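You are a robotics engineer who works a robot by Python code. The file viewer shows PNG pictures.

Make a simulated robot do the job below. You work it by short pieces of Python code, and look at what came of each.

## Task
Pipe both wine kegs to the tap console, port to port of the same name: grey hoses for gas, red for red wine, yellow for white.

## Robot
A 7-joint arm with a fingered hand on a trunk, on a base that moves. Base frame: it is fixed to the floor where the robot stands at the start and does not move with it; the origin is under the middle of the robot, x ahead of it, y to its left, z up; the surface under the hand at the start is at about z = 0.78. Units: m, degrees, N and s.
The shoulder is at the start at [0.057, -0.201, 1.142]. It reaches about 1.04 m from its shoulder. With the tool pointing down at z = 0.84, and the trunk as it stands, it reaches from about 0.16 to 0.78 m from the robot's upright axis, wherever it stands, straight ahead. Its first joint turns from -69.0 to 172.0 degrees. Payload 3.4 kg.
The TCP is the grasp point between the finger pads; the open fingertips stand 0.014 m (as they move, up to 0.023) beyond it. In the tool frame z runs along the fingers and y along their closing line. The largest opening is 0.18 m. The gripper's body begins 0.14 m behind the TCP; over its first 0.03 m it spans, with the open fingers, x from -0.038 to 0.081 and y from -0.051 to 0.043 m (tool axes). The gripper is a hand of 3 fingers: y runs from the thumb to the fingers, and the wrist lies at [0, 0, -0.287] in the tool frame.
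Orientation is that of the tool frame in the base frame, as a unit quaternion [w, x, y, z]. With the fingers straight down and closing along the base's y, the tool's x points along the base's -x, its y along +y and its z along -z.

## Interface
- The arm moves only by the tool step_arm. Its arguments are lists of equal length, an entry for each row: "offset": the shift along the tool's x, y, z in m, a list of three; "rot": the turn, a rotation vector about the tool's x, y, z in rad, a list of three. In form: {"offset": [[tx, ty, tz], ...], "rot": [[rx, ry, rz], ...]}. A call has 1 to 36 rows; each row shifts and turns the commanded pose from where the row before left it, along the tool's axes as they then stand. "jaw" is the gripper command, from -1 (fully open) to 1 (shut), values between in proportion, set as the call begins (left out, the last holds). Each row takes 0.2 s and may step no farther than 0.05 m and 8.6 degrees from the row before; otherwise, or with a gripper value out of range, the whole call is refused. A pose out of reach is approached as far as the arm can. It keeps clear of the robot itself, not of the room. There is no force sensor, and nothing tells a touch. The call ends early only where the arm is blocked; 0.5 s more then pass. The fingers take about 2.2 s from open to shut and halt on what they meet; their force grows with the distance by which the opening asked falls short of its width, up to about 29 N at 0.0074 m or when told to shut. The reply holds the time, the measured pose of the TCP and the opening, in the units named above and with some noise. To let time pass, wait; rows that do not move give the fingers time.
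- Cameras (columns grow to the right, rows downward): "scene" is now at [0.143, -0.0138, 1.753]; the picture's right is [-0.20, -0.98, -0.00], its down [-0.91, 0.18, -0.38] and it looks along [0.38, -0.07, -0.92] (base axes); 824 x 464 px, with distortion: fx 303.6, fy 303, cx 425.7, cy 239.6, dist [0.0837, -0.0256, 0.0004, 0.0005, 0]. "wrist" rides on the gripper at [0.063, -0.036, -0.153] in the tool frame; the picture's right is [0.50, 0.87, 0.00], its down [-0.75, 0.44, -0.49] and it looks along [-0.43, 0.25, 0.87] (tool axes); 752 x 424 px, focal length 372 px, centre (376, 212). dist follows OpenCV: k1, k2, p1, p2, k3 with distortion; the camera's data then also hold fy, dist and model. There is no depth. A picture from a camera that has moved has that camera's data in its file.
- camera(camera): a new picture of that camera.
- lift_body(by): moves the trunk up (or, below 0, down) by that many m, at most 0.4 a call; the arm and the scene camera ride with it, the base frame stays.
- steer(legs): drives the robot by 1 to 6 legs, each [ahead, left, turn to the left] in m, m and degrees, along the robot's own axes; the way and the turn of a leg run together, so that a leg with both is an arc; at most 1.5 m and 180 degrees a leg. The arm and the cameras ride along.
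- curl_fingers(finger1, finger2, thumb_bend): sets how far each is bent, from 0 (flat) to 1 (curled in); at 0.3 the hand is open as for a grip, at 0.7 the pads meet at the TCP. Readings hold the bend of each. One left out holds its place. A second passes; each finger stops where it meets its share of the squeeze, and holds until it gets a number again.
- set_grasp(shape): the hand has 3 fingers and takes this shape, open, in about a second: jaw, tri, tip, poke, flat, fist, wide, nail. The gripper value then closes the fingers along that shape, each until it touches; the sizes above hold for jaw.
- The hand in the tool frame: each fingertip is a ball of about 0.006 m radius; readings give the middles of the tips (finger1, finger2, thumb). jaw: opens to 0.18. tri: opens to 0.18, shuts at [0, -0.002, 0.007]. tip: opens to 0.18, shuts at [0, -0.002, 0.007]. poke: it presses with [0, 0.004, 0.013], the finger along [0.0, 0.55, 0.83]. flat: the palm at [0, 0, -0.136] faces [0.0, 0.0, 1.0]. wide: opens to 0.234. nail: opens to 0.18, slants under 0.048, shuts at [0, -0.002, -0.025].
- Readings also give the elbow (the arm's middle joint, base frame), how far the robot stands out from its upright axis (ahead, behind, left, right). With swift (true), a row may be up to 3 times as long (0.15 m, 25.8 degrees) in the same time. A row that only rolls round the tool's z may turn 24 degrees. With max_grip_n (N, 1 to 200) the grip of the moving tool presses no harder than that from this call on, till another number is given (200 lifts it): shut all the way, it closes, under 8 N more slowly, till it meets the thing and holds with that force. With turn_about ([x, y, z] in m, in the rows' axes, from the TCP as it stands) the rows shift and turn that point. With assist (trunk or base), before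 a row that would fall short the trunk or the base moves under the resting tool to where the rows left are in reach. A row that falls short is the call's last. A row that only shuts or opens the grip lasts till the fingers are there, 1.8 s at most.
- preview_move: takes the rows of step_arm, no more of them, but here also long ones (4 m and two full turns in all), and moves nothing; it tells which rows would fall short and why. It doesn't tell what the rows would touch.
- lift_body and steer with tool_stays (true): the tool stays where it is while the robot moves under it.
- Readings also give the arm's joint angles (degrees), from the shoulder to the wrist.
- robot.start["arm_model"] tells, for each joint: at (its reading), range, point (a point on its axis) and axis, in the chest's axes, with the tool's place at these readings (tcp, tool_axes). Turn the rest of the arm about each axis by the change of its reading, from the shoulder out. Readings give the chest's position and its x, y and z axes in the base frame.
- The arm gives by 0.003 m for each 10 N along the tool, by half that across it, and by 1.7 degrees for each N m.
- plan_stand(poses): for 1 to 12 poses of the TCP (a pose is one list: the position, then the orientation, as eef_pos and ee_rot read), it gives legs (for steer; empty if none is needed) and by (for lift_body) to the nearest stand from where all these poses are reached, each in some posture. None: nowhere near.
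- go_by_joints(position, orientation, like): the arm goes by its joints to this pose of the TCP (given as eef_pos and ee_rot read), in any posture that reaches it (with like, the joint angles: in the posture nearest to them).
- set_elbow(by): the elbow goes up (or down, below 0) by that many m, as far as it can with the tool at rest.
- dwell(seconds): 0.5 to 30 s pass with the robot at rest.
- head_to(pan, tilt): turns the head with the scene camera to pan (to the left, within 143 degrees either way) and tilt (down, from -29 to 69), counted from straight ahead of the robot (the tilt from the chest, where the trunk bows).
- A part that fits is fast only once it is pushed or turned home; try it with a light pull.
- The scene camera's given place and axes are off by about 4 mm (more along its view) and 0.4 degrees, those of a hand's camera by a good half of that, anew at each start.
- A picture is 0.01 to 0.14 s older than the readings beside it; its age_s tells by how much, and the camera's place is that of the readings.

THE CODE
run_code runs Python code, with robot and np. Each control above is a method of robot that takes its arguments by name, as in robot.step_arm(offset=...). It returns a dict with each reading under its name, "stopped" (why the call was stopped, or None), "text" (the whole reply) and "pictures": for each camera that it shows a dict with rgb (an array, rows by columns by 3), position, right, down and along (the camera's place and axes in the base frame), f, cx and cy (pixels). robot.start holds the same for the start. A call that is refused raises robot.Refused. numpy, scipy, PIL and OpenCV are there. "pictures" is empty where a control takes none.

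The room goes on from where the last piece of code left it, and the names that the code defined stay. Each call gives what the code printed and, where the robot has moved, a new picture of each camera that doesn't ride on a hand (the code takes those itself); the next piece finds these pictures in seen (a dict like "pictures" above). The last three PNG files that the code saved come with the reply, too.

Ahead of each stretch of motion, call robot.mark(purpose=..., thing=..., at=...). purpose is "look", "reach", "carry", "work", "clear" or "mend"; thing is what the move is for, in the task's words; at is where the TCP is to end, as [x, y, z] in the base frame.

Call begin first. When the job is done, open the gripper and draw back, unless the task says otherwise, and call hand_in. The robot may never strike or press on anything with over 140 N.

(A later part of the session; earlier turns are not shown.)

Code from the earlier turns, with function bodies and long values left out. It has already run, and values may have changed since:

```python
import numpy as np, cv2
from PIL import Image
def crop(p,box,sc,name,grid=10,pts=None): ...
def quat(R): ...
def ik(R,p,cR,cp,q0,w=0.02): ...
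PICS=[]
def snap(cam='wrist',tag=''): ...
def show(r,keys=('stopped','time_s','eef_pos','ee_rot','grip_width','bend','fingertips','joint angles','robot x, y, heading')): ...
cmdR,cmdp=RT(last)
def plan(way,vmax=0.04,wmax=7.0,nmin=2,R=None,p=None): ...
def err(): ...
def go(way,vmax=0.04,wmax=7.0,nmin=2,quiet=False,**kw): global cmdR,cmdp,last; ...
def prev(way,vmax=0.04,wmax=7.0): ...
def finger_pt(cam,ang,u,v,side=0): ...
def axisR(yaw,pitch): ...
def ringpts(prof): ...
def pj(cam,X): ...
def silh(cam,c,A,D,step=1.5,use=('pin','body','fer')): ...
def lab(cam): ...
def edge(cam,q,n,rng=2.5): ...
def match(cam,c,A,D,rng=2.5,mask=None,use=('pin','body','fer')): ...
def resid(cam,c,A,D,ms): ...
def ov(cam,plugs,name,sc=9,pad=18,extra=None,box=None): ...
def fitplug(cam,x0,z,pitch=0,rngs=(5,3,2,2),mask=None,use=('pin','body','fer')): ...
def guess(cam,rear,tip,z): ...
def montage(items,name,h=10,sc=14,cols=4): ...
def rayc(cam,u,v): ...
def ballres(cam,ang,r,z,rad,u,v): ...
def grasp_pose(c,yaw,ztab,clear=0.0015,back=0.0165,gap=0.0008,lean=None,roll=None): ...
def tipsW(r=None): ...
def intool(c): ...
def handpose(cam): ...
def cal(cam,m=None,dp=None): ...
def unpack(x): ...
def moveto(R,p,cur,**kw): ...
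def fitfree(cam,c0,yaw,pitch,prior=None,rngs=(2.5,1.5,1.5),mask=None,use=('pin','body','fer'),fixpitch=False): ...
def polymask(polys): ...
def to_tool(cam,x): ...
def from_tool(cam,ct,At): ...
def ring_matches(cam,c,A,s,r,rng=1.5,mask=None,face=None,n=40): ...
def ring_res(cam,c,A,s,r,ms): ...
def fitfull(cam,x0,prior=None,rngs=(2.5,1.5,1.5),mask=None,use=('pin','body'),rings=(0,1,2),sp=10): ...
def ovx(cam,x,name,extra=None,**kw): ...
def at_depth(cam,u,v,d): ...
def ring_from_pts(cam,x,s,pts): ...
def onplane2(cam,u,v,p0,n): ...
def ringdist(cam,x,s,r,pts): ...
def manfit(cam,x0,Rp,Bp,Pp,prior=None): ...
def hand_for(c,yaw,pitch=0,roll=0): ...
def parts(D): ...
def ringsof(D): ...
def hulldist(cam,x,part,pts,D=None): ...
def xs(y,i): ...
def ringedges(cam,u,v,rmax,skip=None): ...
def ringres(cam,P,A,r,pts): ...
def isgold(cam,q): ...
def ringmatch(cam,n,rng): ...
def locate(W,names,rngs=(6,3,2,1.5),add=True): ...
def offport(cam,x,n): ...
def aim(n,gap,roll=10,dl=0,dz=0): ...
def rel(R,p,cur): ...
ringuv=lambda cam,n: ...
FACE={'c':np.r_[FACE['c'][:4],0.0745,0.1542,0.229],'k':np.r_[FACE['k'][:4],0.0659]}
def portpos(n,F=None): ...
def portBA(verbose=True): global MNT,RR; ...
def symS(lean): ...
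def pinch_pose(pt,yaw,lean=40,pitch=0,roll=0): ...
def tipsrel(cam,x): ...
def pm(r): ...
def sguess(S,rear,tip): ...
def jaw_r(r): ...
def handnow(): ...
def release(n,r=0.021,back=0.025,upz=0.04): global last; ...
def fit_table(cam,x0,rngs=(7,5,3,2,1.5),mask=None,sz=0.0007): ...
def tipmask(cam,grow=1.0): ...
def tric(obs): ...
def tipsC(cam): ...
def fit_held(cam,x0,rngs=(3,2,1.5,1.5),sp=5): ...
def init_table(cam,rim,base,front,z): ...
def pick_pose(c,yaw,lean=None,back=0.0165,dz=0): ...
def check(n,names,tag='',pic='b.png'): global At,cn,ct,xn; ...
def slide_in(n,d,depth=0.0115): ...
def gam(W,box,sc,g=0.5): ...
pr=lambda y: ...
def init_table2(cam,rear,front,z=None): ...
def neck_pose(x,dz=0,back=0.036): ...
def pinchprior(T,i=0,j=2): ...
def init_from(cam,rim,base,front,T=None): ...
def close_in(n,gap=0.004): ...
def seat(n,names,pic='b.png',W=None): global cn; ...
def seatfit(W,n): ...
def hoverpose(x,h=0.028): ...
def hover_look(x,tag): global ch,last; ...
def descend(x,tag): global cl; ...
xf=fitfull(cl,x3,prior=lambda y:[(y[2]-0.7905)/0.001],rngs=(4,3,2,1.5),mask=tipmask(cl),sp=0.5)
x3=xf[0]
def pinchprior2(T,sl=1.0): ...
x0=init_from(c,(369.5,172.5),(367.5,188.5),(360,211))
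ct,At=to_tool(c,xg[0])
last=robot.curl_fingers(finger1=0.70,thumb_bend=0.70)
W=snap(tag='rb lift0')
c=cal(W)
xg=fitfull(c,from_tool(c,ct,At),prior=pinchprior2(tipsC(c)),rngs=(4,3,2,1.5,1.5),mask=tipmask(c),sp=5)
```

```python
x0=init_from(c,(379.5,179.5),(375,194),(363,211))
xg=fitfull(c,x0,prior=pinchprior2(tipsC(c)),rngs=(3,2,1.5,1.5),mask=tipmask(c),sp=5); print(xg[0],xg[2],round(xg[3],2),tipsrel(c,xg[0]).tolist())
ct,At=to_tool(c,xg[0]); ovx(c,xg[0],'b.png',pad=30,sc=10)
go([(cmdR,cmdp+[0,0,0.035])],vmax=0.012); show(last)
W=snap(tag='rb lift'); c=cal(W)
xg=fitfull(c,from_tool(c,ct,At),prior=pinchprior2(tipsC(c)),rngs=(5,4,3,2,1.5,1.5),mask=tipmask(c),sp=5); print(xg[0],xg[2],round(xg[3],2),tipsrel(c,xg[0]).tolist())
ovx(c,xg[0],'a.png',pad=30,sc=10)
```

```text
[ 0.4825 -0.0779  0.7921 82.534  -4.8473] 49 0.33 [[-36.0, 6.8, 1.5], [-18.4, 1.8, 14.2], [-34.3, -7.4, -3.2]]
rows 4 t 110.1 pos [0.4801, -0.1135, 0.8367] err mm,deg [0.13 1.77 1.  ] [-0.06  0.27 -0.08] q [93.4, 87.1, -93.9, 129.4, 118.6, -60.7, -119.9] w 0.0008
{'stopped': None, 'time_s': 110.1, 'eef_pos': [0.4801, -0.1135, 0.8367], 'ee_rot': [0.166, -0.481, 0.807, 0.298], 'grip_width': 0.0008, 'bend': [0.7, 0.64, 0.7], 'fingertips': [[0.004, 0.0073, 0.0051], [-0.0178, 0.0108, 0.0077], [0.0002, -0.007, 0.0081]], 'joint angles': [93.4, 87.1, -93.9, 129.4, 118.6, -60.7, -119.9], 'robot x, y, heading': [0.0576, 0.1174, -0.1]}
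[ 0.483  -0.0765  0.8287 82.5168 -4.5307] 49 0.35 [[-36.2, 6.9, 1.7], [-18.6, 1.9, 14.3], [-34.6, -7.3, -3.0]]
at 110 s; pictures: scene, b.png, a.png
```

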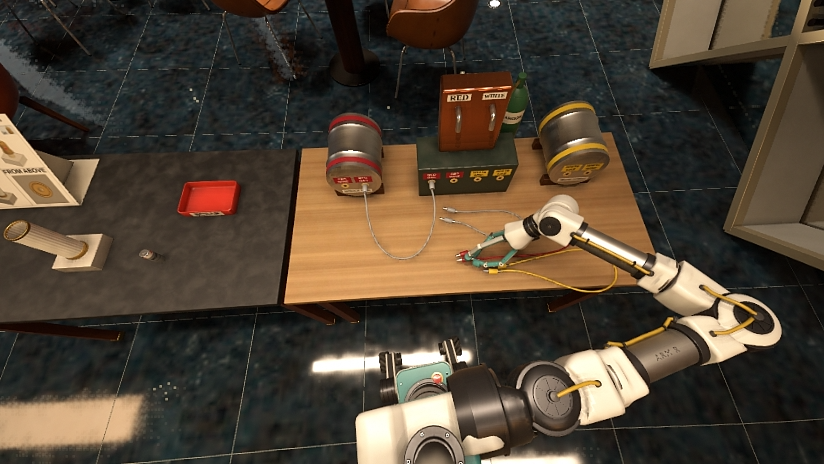

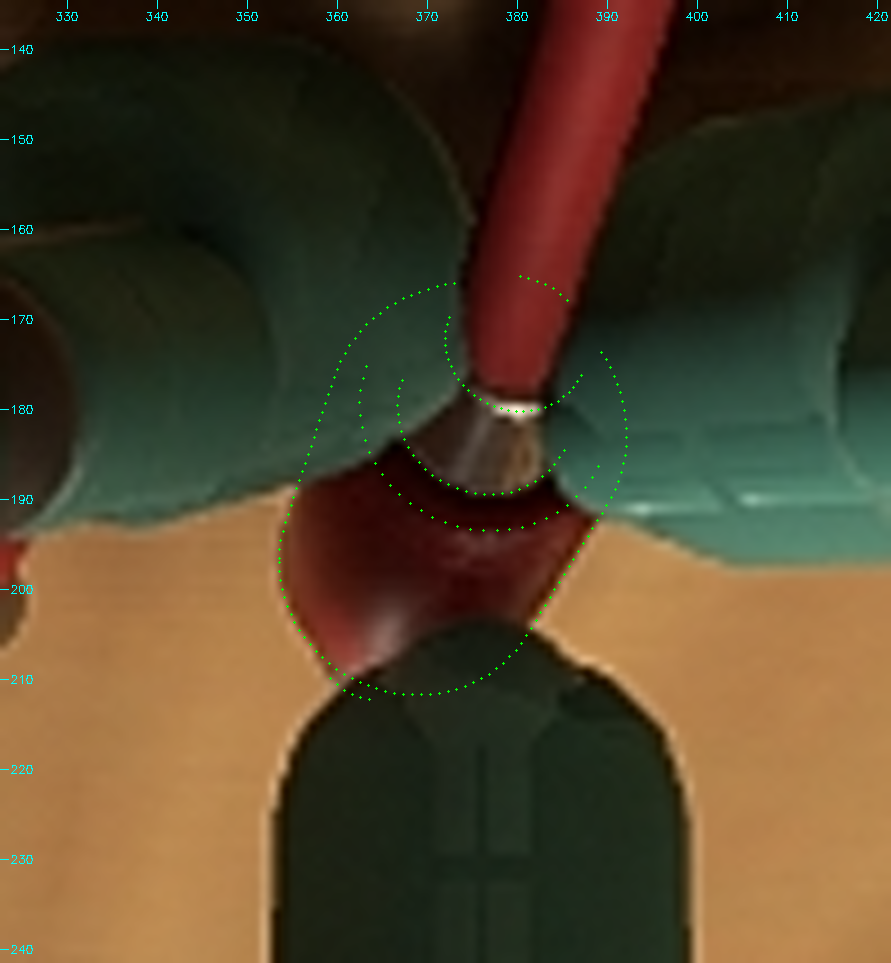

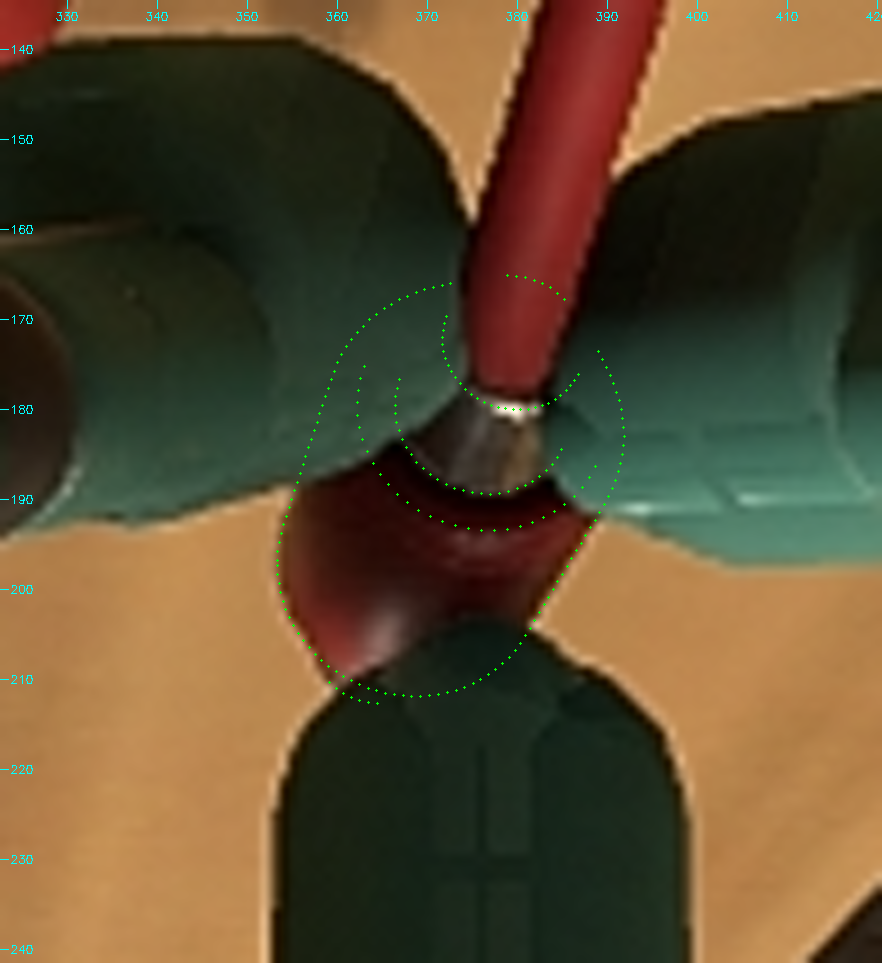

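```python
ct,At=to_tool(c,xg[0]); cur=(c['R'],c['p'])
import copy
def fit_held(cam,x0,rngs=(3,2,1.5,1.5),sp=5):
    return fitfull(cam,x0,prior=pinchprior2(tipsC(cam)),rngs=rngs,mask=tipmask(cam),sp=sp)
n='k0'
way=[rel(*hand_for([0.53,-0.02,0.905],80),cur),rel(*hand_for([0.62,0.09,0.94],62),cur),rel(*hand_for([0.675,0.21,0.935],28),cur),rel(*hand_for([0.70,0.262,0.905],0),cur),rel(*aim(n,0.045,0),cur),rel(*aim(n,0.016,0),cur)]
print(prev(way))
for R,p in way: print((p-R[:,2]*0.287).round(3), np.linalg.norm(p-R[:,2]*0.287-[0.117,-0.08,1.142]).round(3))
```

```text
('every row is in reach\nfingertips at the last pose, as now bent (base frame): [[0.731, 0.272, 0.876], [0.746, 0.263, 0.89], [0.73, 0.257, 0.872]]', 20)
[ 0.519 -0.26   1.114] 0.441
[ 0.536 -0.135  1.149] 0.422
[0.48  0.071 1.144] 0.393
[0.463 0.231 1.114] 0.466
[0.498 0.267 1.085] 0.519
[0.527 0.263 1.085] 0.537
at 110 s; pictures: scene
```

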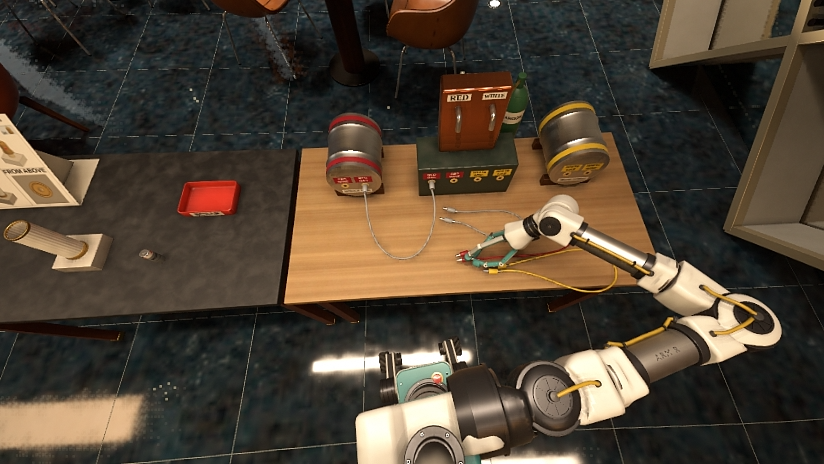

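```python
robot.mark(purpose='carry',thing='red hose, first plug, to the red keg RED WINE port',at=way[-1][1].tolist())
go(way,vmax=0.035,wmax=6)
show(last)
d=check(n,['k0','k1'])
Image.fromarray(cv2.resize(cn['rgb'],None,fx=2,fy=2,interpolation=cv2.INTER_CUBIC)).save('a.png')
```

```text
rows 22 t 115.0 pos [0.7253, 0.2629, 0.8793] err mm,deg [-2.38  0.69 -0.84] [ 0.26  0.28 -0.07] q [92.7, 7.4, -101.1, 105.6, 39.0, -89.3, 42.6] w 0.0001
{'stopped': None, 'time_s': 115.0, 'eef_pos': [0.7253, 0.2629, 0.8793], 'ee_rot': [0.364, 0.233, 0.897, 0.094], 'grip_width': 0.0001, 'bend': [0.7, 0.64, 0.7], 'fingertips': [[0.004, 0.0073, 0.0051], [-0.0178, 0.0108, 0.0077], [0.0002, -0.007, 0.0081]], 'joint angles': [92.7, 7.4, -101.1, 105.6, 39.0, -89.3, 42.6], 'robot x, y, heading': [0.0576, 0.1173, -0.1]}
rings {'k0': 18, 'k1': 19} dp [ 0.34 -0.14 -0.02 -0.3   0.06  0.07] res 0.22
n 44 res 0.39 [[-37.0, 6.7, 2.6], [-19.9, 1.6, 15.9], [-35.3, -7.6, -2.0]]
tip from port (in, left, up) mm [-16.8   0.4  -5. ] yaw,pitch off 0.2 -2.3
at 115 s; pictures: scene, b.png, a.png
```

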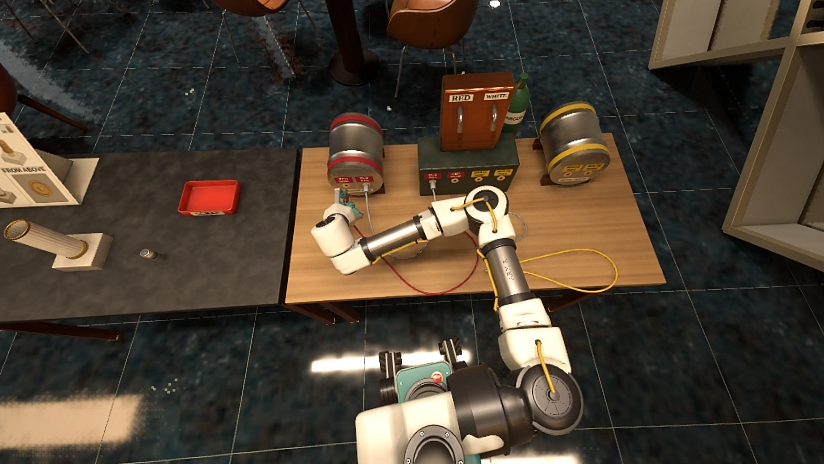

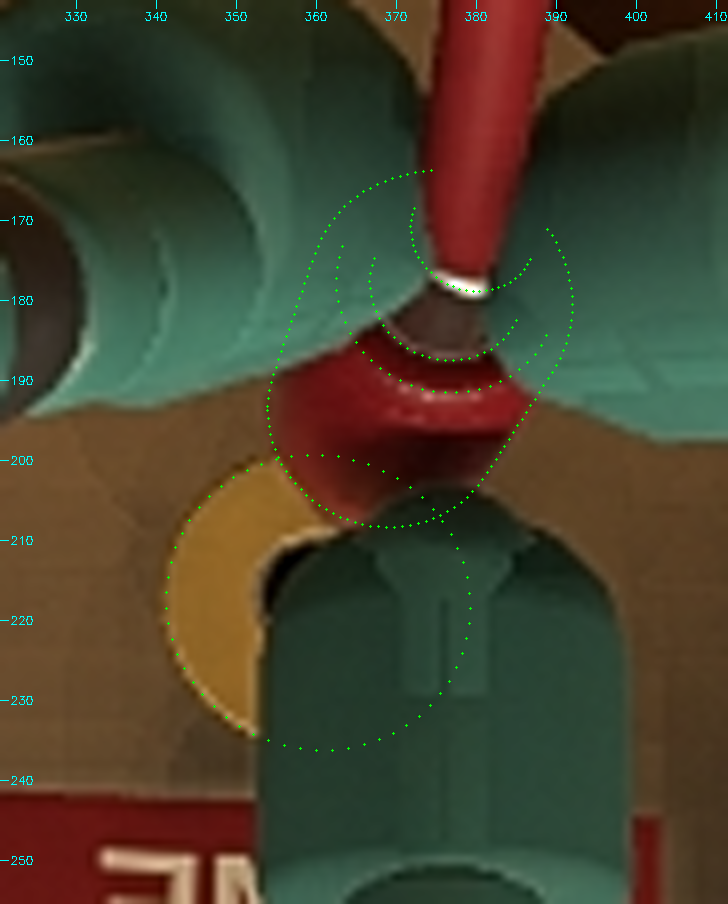

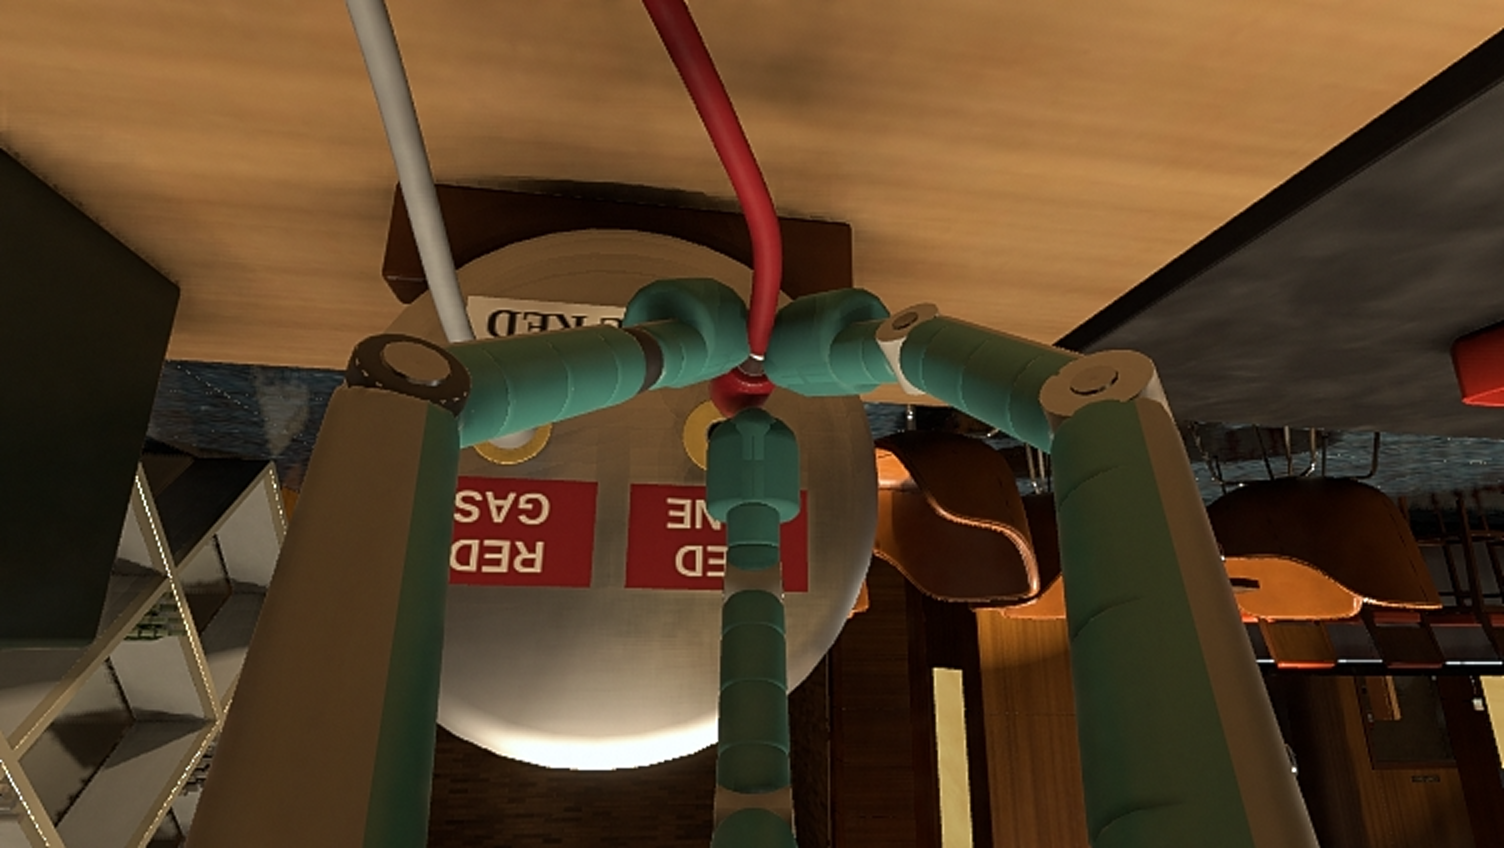

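```python
robot.mark(purpose='carry',thing='red hose, first plug, to the red keg RED WINE port',at=rel(*aim(n,0.004,0),(cn['R'],cn['p']))[1].tolist())
close_in(n)
d=check(n,['k0','k1'])
Image.fromarray(gam(cn,(335,160,405,235),12,0.6)).save('a.png')
```

```text
rows 4 t 116.2 pos [0.7395, 0.2616, 0.8825] err mm,deg [-0.53  1.43 -0.36] [0.17 0.09 0.22] q [92.7, 7.2, -102.1, 104.2, 36.6, -88.6, 42.5] w 0.0001
rings {'k0': 12} dp [-0.13  0.23 -0.62  0.01  0.04  0.01] res 0.2
n 46 res 0.39 [[-36.8, 6.7, 2.6], [-19.6, 1.7, 15.7], [-35.1, -7.5, -2.0]]
tip from port (in, left, up) mm [-3.8  0.8  0.4] yaw,pitch off -0.1 0.8
at 116 s; pictures: scene, b.png, a.png
```

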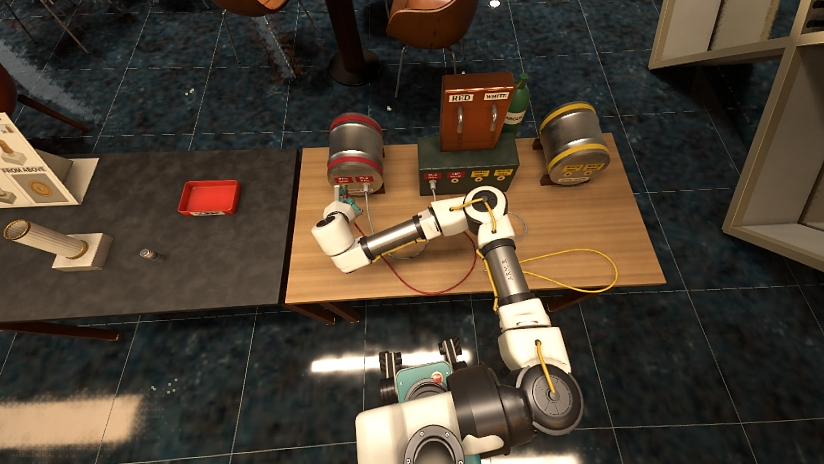

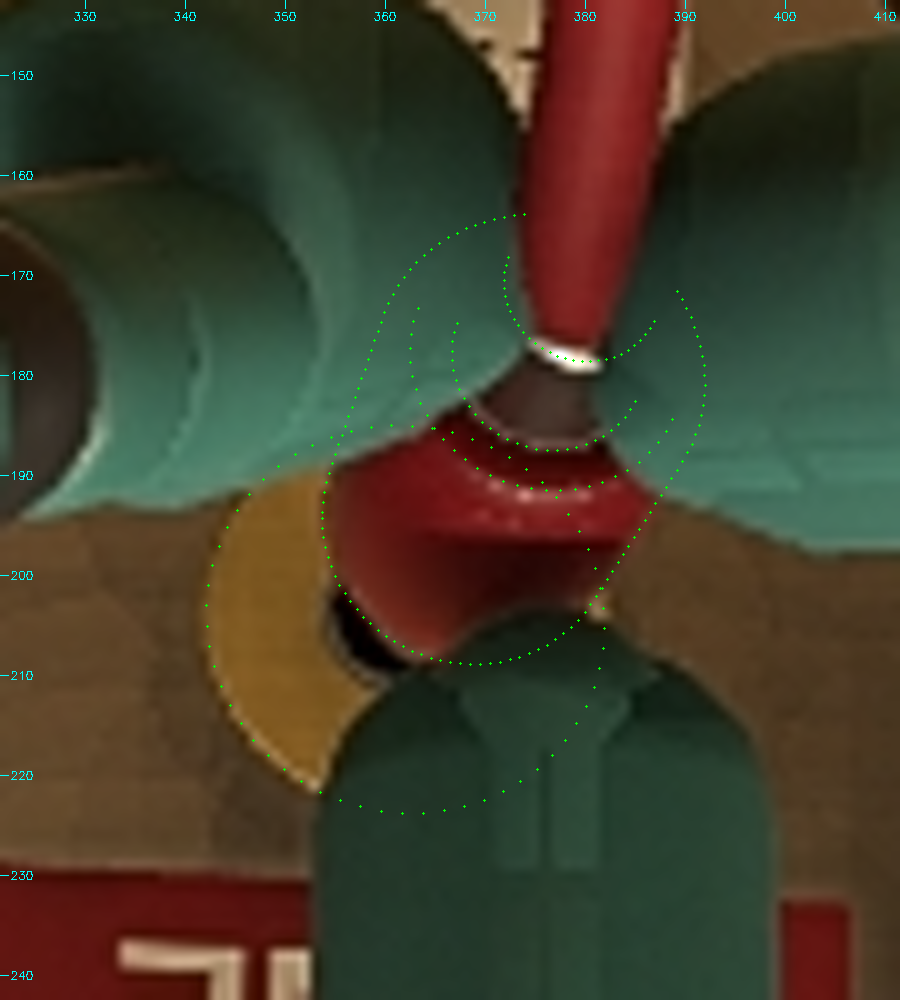

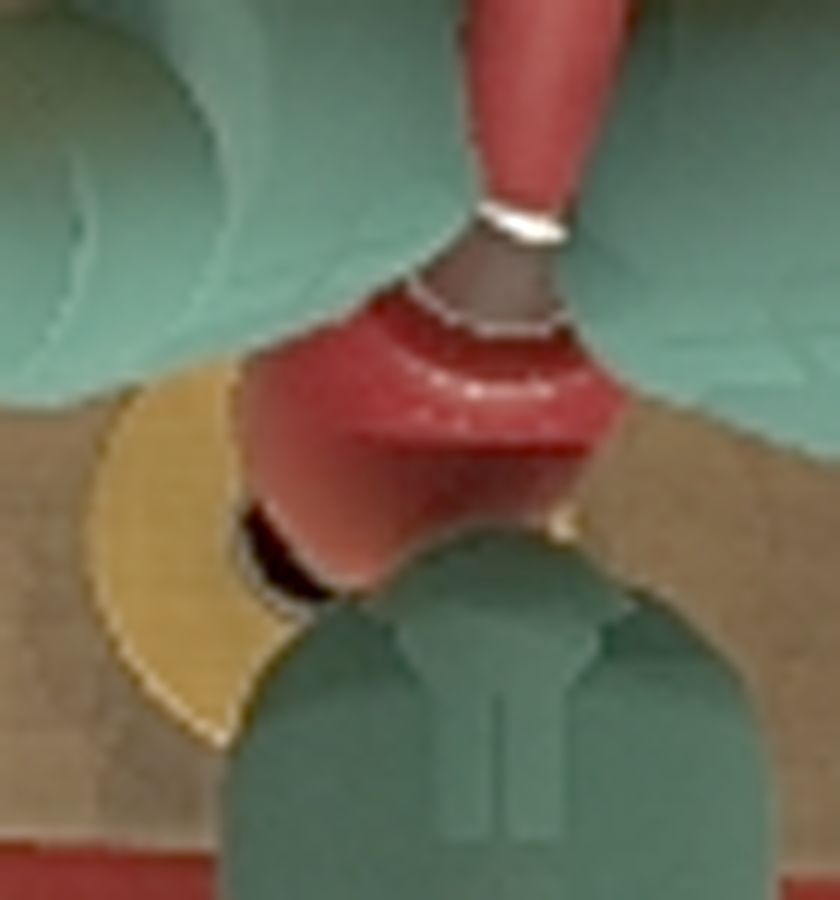

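```python
slide_in(n,d,depth=0.016); show(last)
d=seat(n,['k0','k1'])
xg=fit_held(cn,from_tool(cn,ct,At),rngs=(3,2,1.5)); print(xg[2],round(xg[3],2),tipsrel(cn,xg[0]).tolist()); offport(cn,xg[0],n); ovx(cn,xg[0],'a.png',pad=20,sc=10,extra=ringuv(cn,n))
```

```text
rows 8 t 118.4 pos [0.7546, 0.2585, 0.8892] err mm,deg [-4.87  2.1   6.82] [0.5  0.11 0.09] q [92.9, 7.6, -101.5, 101.9, 36.9, -86.5, 40.4] w 0.0003
{'stopped': None, 'time_s': 118.4, 'eef_pos': [0.7546, 0.2585, 0.8892], 'ee_rot': [0.383, 0.231, 0.889, 0.098], 'grip_width': 0.0003, 'bend': [0.68, 0.64, 0.7], 'fingertips': [[0.0086, 0.0037, 0.0106], [-0.0178, 0.0108, 0.0077], [-0.0004, -0.0057, 0.0083]], 'joint angles': [92.9, 7.6, -101.5, 101.9, 36.9, -86.5, 40.4], 'robot x, y, heading': [0.0576, 0.1173, -0.1]}
rings {'k0': 14} dp [-0.    1.12 -0.78  0.02  0.03  0.04] res 0.25
score 31 tips [[-31.8, 8.6, -0.4], [-15.2, 3.9, 21.1], [-29.8, -3.8, 3.7]] lag [-5.1  1.4  6.8]
tip from port (in, left, up) mm [ 7.4 -0.2 -0.1] yaw,pitch off 1.8 -0.5
38 0.6 [[-38.1, 6.4, -3.4], [-19.2, 2.1, 16.0], [-35.5, -6.0, 0.4]]
tip from port (in, left, up) mm [12.9  1.2  9.2] yaw,pitch off 0.8 5.9
at 118 s; pictures: scene, b.png, a.png
```

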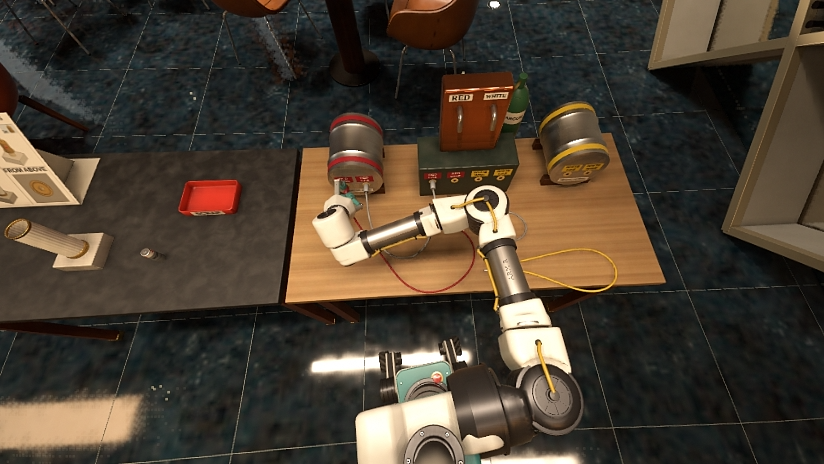

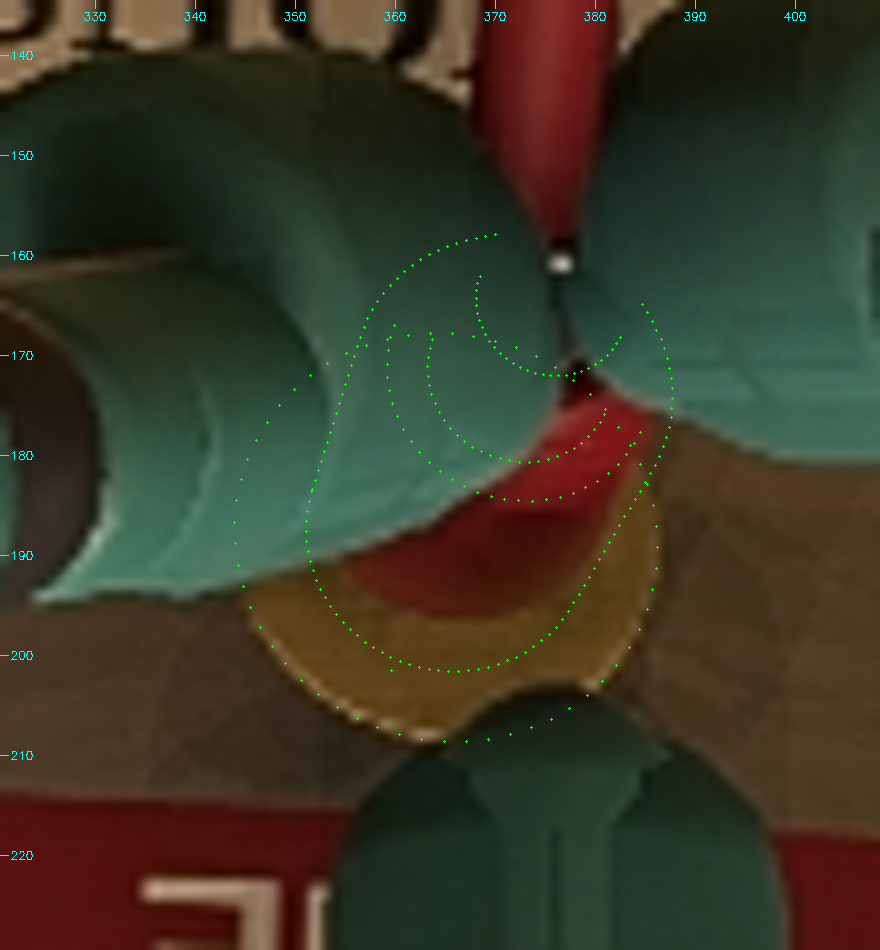

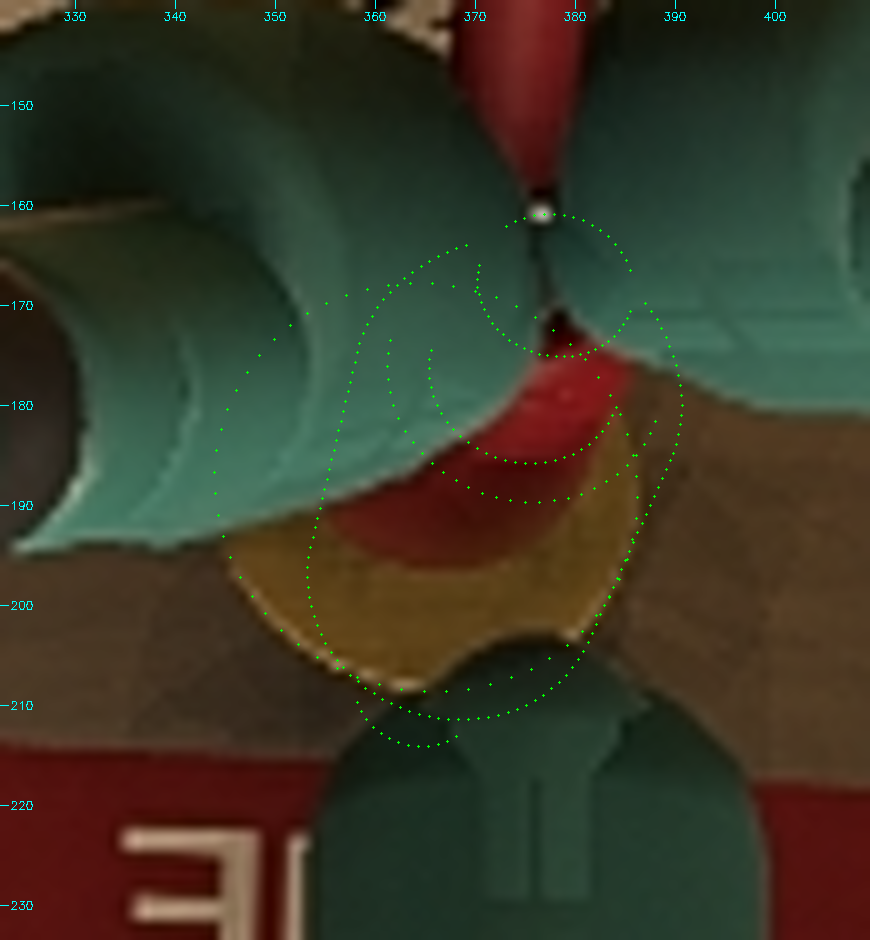

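```python
Wk=PICS[-1]; 
g=dict(rgb=(255*(Wk['rgb']/255.)**0.55).astype(np.uint8)); crop(g,(340,145,400,215),14,'a.png',grid=5)
print(last['text'])
```

```text
time_s: 118.4
eef_pos: [0.7546, 0.2585, 0.8892]
ee_rot: [0.383, 0.231, 0.889, 0.098]
grip_width: 0.0003
shape: fingers
bend: [0.68, 0.64, 0.7]
fingertips: [[0.0086, 0.0037, 0.0106], [-0.0178, 0.0108, 0.0077], [-0.0004, -0.0057, 0.0083]]
joint angles: [92.9, 7.6, -101.5, 101.9, 36.9, -86.5, 40.4]
elbow: [0.499, -0.1018, 1.1087]
joints allow a turn about the tool's z of: [190.0, -250.0]
trunk travel left (down, up): [-0.25, 0.292]
robot x, y, heading: [0.0576, 0.1173, -0.1]
stands out: [0.722, 0.283, 0.268, 0.286]
chest position: [0.0976, 0.1182, 1.145]
chest axes: [[0.9923, -0.0012, -0.1239], [0.0014, 1.0, 0.0016], [0.1239, -0.0017, 0.9923]]
head pan, tilt: [-11.3, 67.3]
at 118 s; pictures: a.png
```

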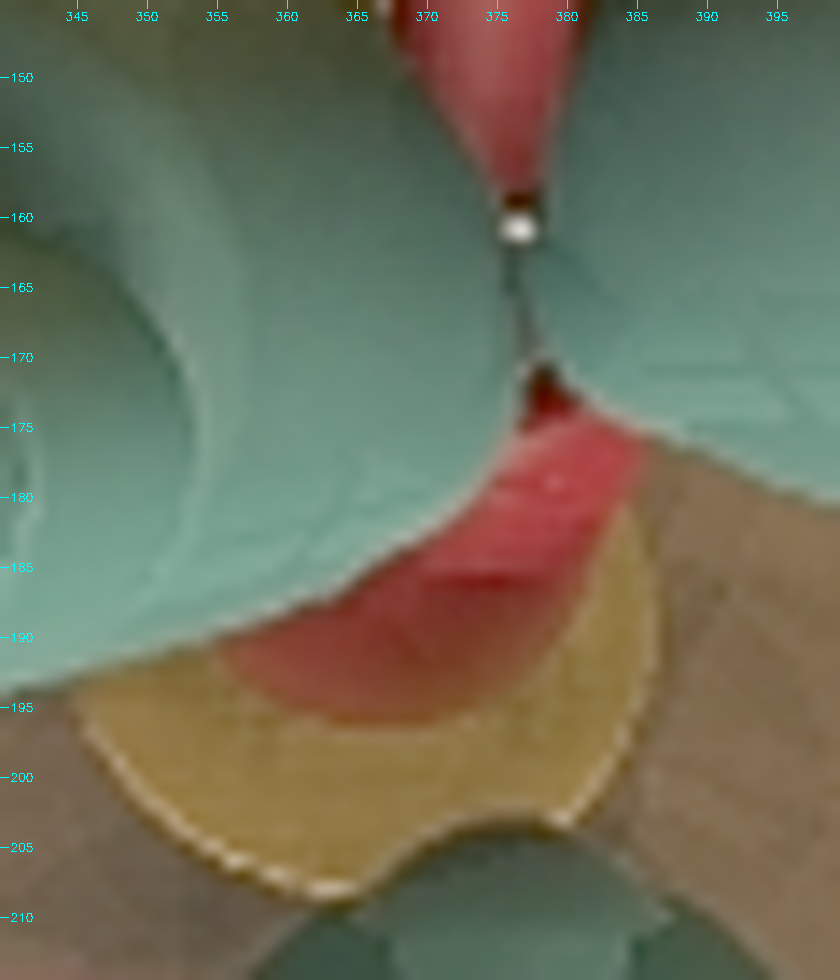

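```python
P,A=portpos(n)
def onaxis(y):
    A_=axisR(y[3],y[4]); t=((P-y[:3])@A[:,0])/(A_[:,0]@A[:,0]); return ((y[:3]+A_[:,0]*t-P)@A*1000)[1:]/0.4
x0=np.r_[P+A[:,0]*(0.008-0.018),FACE['k'][3],0]
xm,sd,fun=manfit(cn,x0,[[(377.5,174.6),(380.5,173.7)],[(378,170.2)],[(376.5,161.3)]],[(355.5,191.5),(358.5,194),(362.5,195.8),(367,196.5),(372,195.7),(376,193.5),(379.5,189.7),(382,185),(384,180.5),(385.7,177)],[],prior=onaxis)
print(xm,sd,fun.round(1)); offport(cn,xm,n); print(tipsrel(cn,xm).tolist()); ovx(cn,xm,'a.png',pad=20,sc=10,extra=ringuv(cn,n))
```

```text
[ 0.7906  0.2551  0.8758 -6.9625  2.5278] [1.4152 0.1314 0.3621 0.6795 0.4898] [-0.9 -0.1 -0.5  0.9  0.5  0.4  0.1  0.  -0.2 -0.5 -0.4  0.4  0.5  0.9 -0.5  0. ]
tip from port (in, left, up) mm [9.  0.  0.4] yaw,pitch off 1.5 2.5
[[-33.5, 8.1, 1.8], [-15.7, 3.6, 22.4], [-31.2, -4.3, 5.8]]
at 118 s; pictures: a.png
```

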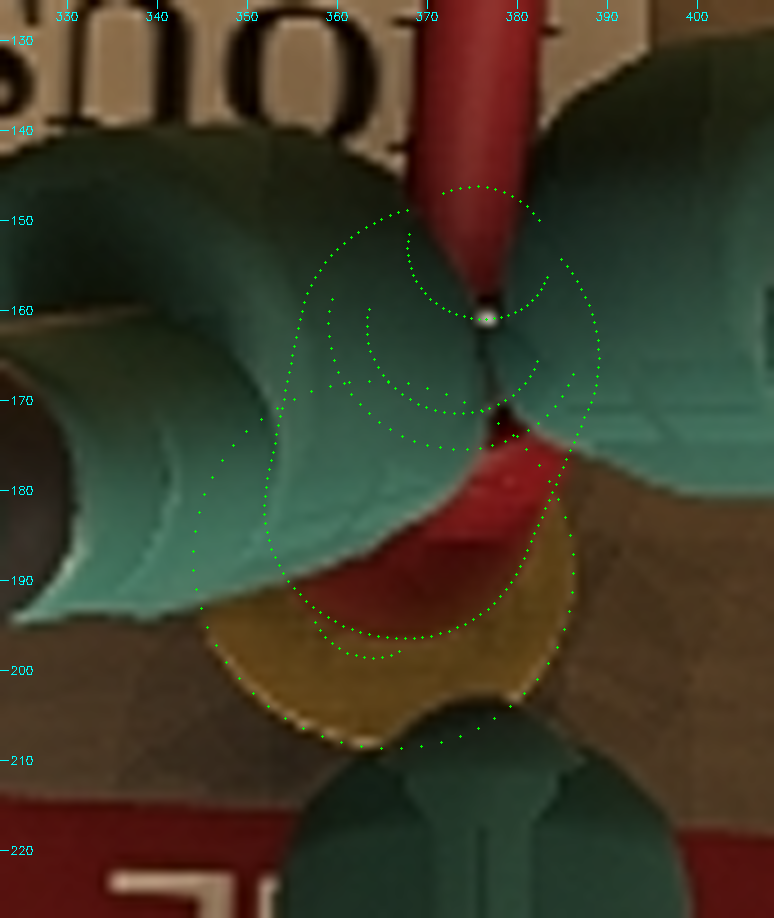

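```python
robot.mark(purpose='mend',thing='red hose plug: set the fingertips level behind its shoulder again',at=(cmdp-A[:,0]*0.0075).tolist())
go([(cmdR,cmdp-A[:,0]*0.0065)],vmax=0.004); show(last)
d=seat(n,['k0','k1'])
Image.fromarray(gam(cn,(335,145,405,220),12,0.6)).save('a.png')
```

```text
rows 3 t 119.7 pos [0.7531, 0.2581, 0.8838] err mm,deg [0.06 0.74 1.42] [ 0.1  -0.26 -0.11] q [93.9, 7.6, -102.4, 102.7, 37.2, -86.8, 41.6] w 0.0036
{'stopped': None, 'time_s': 119.7, 'eef_pos': [0.7531, 0.2581, 0.8838], 'ee_rot': [0.387, 0.231, 0.888, 0.095], 'grip_width': 0.0036, 'bend': [0.65, 0.64, 0.71], 'fingertips': [[0.0169, 0.0001, 0.0111], [-0.0178, 0.0108, 0.0077], [0.0, -0.0048, 0.0072]], 'joint angles': [93.9, 7.6, -102.4, 102.7, 37.2, -86.8, 41.6], 'robot x, y, heading': [0.0577, 0.1174, -0.1]}
rings {'k0': 14} dp [ 0.28  0.58  1.05  0.   -0.05  0.03] res 0.26
score 54 tips [[-37.7, 7.4, -8.9], [-15.4, 2.5, 19.5], [-30.8, -4.3, 2.9]] lag [-0.   0.7  1.4]
tip from port (in, left, up) mm [ 6.8 -0.1  0. ] yaw,pitch off 2.0 -0.4
at 120 s; pictures: scene, b.png, a.png
```

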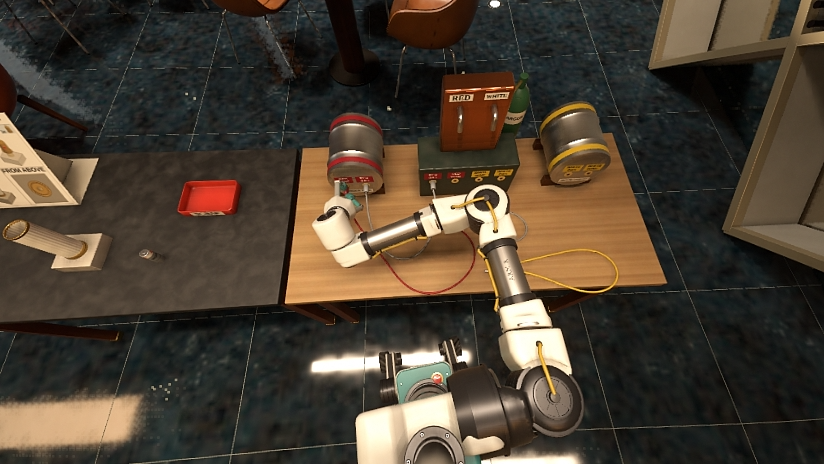

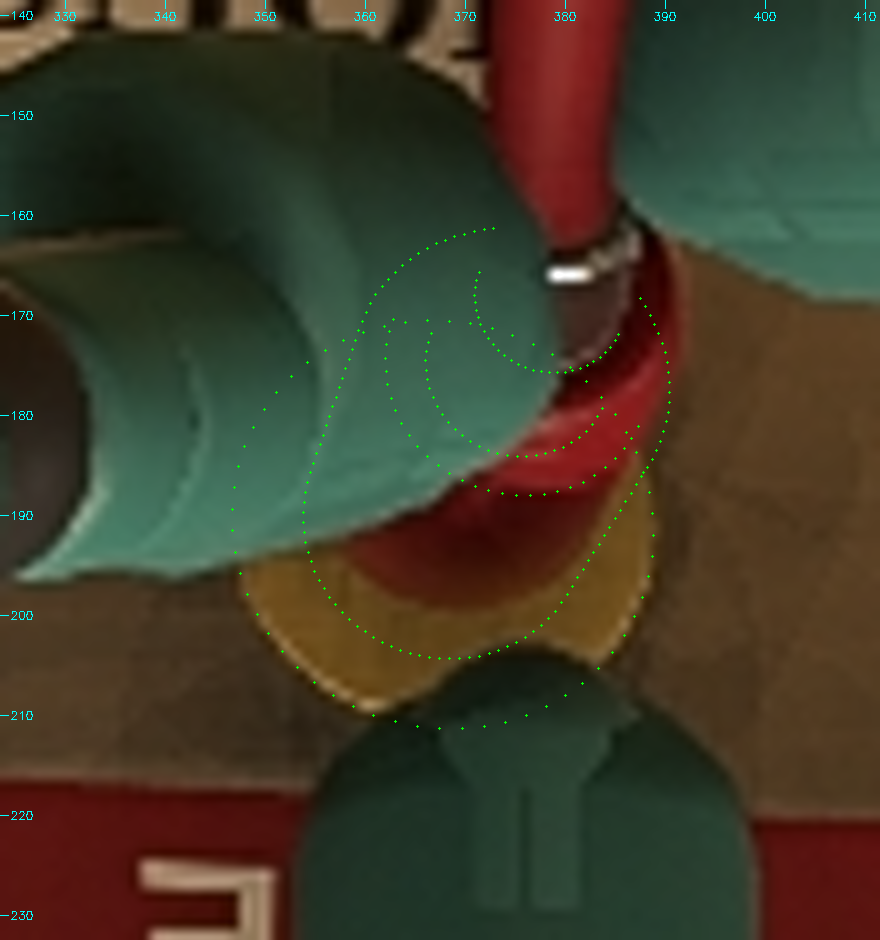

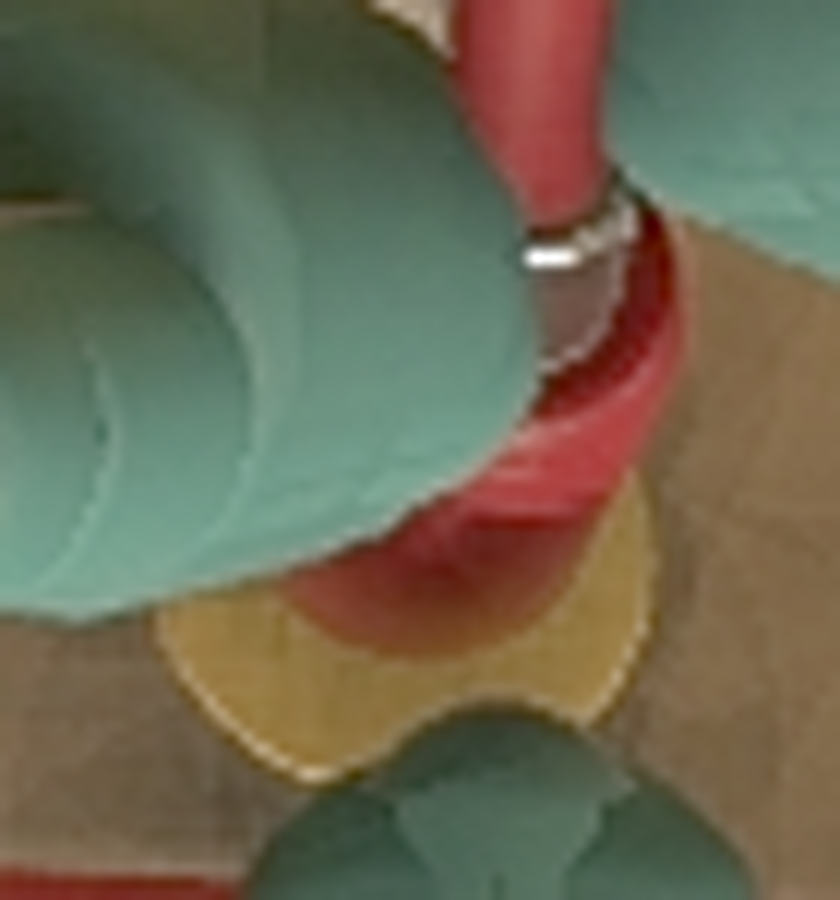

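```python
last=robot.curl_fingers(finger1=0.655,thumb_bend=0.655); show(last)
d=seat(n,['k0','k1'])
Image.fromarray(gam(cn,(335,145,405,220),12,0.6)).save('a.png')
```

```text
{'stopped': None, 'time_s': 121.4, 'eef_pos': [0.7531, 0.2582, 0.8826], 'ee_rot': [0.384, 0.231, 0.889, 0.095], 'grip_width': 0.0151, 'bend': [0.65, 0.64, 0.65], 'fingertips': [[0.0164, 0.0082, 0.0068], [-0.0178, 0.0108, 0.0077], [0.0, -0.0173, 0.007]], 'joint angles': [93.8, 7.6, -102.5, 102.8, 37.3, -86.8, 41.6], 'robot x, y, heading': [0.0577, 0.1174, -0.1]}
rings {'k0': 18, 'k1': 13} dp [-0.21  0.35  0.44 -0.34  0.04  0.07] res 0.3
score 119 tips [[-45.0, 12.5, -6.3], [-21.7, 1.3, 16.3], [-39.5, -17.3, -4.7]] lag [-0.1  0.8  0.2]
tip from port (in, left, up) mm [11.9 -0.2 -0.3] yaw,pitch off 0.5 -1.2
at 121 s; pictures: scene, b.png, a.png
```

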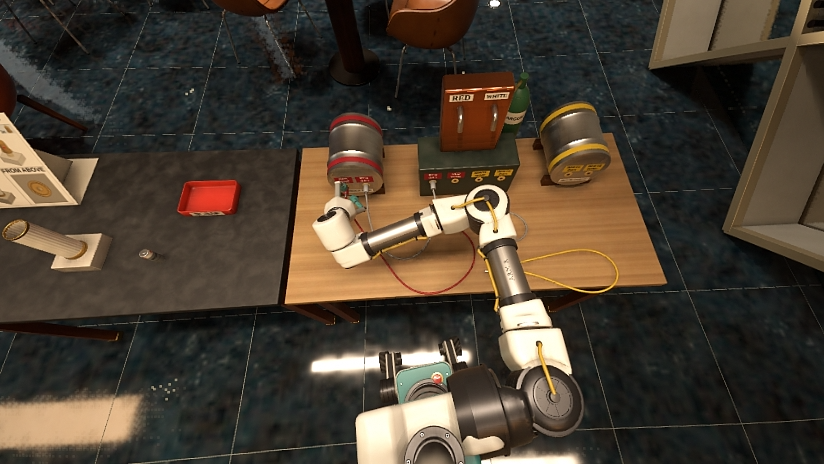

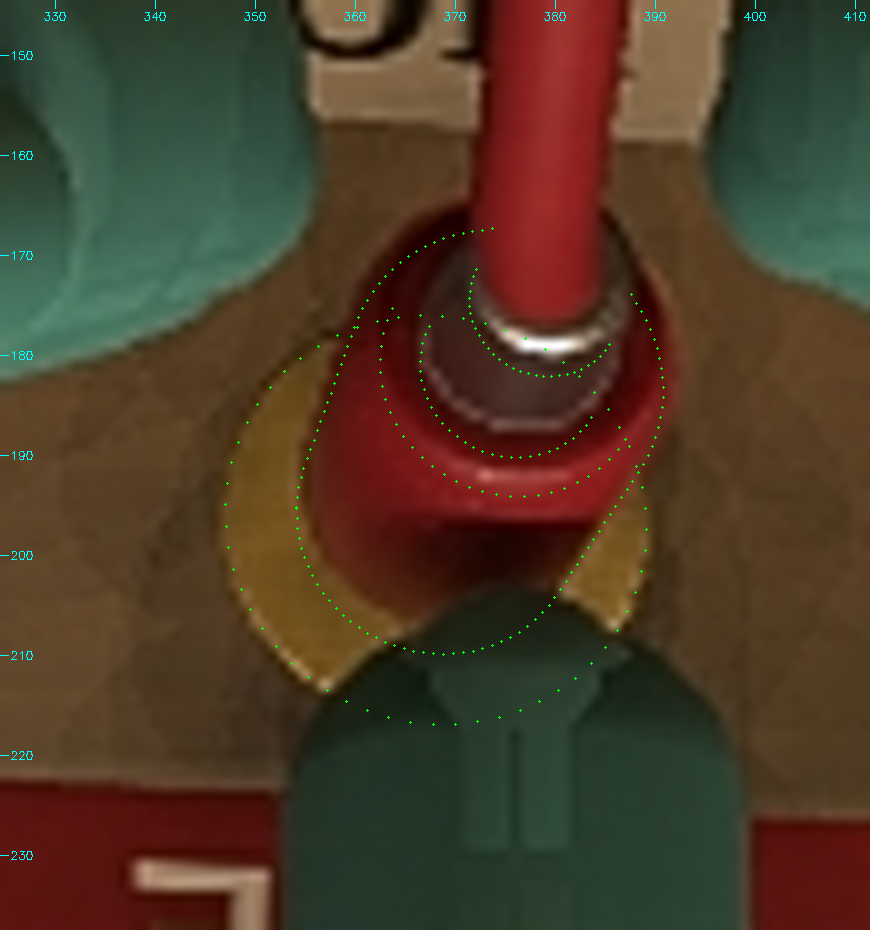

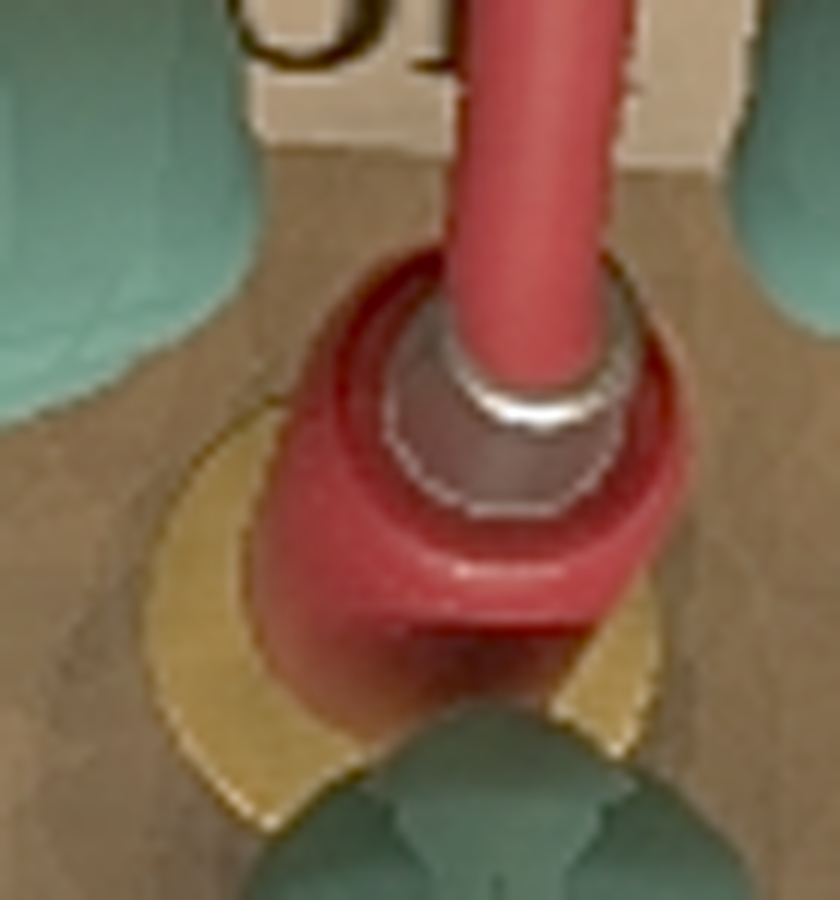

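```python
for nn,ids in (('c0',range(9,19)),('k1',range(42,50)),('k0',range(62,len(PICS)))):
    P_,A_=portpos(nn)
    for i in ids:
        p=PICS[i]
        if p['cam']!='wrist': continue
        Z=p['R'][:,2]@A_
        print(nn,i,p['tag'],((p['p']-P_)@A_*1000).round(1),'toolz',Z.round(2),'lean',np.degrees(np.arctan2(Z[0],-Z[2])).round(1))
sel=[12,13,14,15,16,18]
Image.fromarray(np.vstack([np.hstack([gam(PICS[i],(325,130,425,235),4,0.6) for i in sel[j:j+3]]) for j in(0,3)])).save('a.png')
```

```text
c0 9 near c0 [-55.6 -13.2   6. ] toolz [ 0.68 -0.   -0.73] lean 43.1
c0 10 half c0 [-38.3 -13.2   6.4] toolz [ 0.68 -0.   -0.73] lean 43.1
c0 11 home c0 [-20.4 -14.5   6.3] toolz [ 0.68 -0.   -0.73] lean 43.1
c0 12 regrip c0 [-40.1   2.6  14. ] toolz [ 0.64  0.   -0.77] lean 40.0
c0 13 pinch c0 [-43.7  -1.1   9.8] toolz [ 0.64 -0.   -0.77] lean 39.9
c0 14 push c0 [-34.6   1.1   8.3] toolz [ 0.64 -0.   -0.77] lean 39.6
c0 15 push2 c0 [-34.4   0.6   8.4] toolz [ 0.64  0.   -0.77] lean 39.6
c0 16 pull c0 [-35.9  -1.4   7.5] toolz [ 0.65 -0.   -0.76] lean 40.2
c0 18 released c0 [-65.6   0.5  48.4] toolz [ 0.64  0.   -0.77] lean 40.0
k1 42 k1 [-67.8   7.6  10.1] toolz [ 0.68  0.04 -0.73] lean 42.8
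k1 43 k1 [-53.7   5.5  10.2] toolz [ 0.67  0.04 -0.74] lean 42.3
k1 44 seat k1 [-37.1   6.3   8.7] toolz [ 0.67  0.04 -0.74] lean 42.2
k1 45 seat k1 [-27.9   5.   10.3] toolz [ 0.67  0.04 -0.75] lean 41.7
k1 46 seat k1 [-39.3   3.6  10.1] toolz [ 0.68  0.03 -0.74] lean 42.5
k1 47 seat k1 [-35.7   1.9  10.7] toolz [ 0.67  0.04 -0.74] lean 42.0
k1 48 seat k1 [-42.1   1.6  11.2] toolz [ 0.68  0.04 -0.74] lean 42.6
k1 49 seat k1 [-70.2   3.4  48.3] toolz [ 0.67  0.04 -0.74] lean 42.4
k0 62 k0 [-60.5  -1.5   6.3] toolz [ 0.72  0.1  -0.69] lean 46.3
k0 63 seat k0 [-45.1  -2.4  13. ] toolz [ 0.72  0.1  -0.69] lean 46.3
k0 64 seat k0 [-46.6  -3.    7.6] toolz [ 0.72  0.1  -0.68] lean 46.7
k0 65 seat k0 [-46.6  -2.9   6.4] toolz [ 0.72  0.1  -0.69] lean 46.3
at 121 s; pictures: a.png
```

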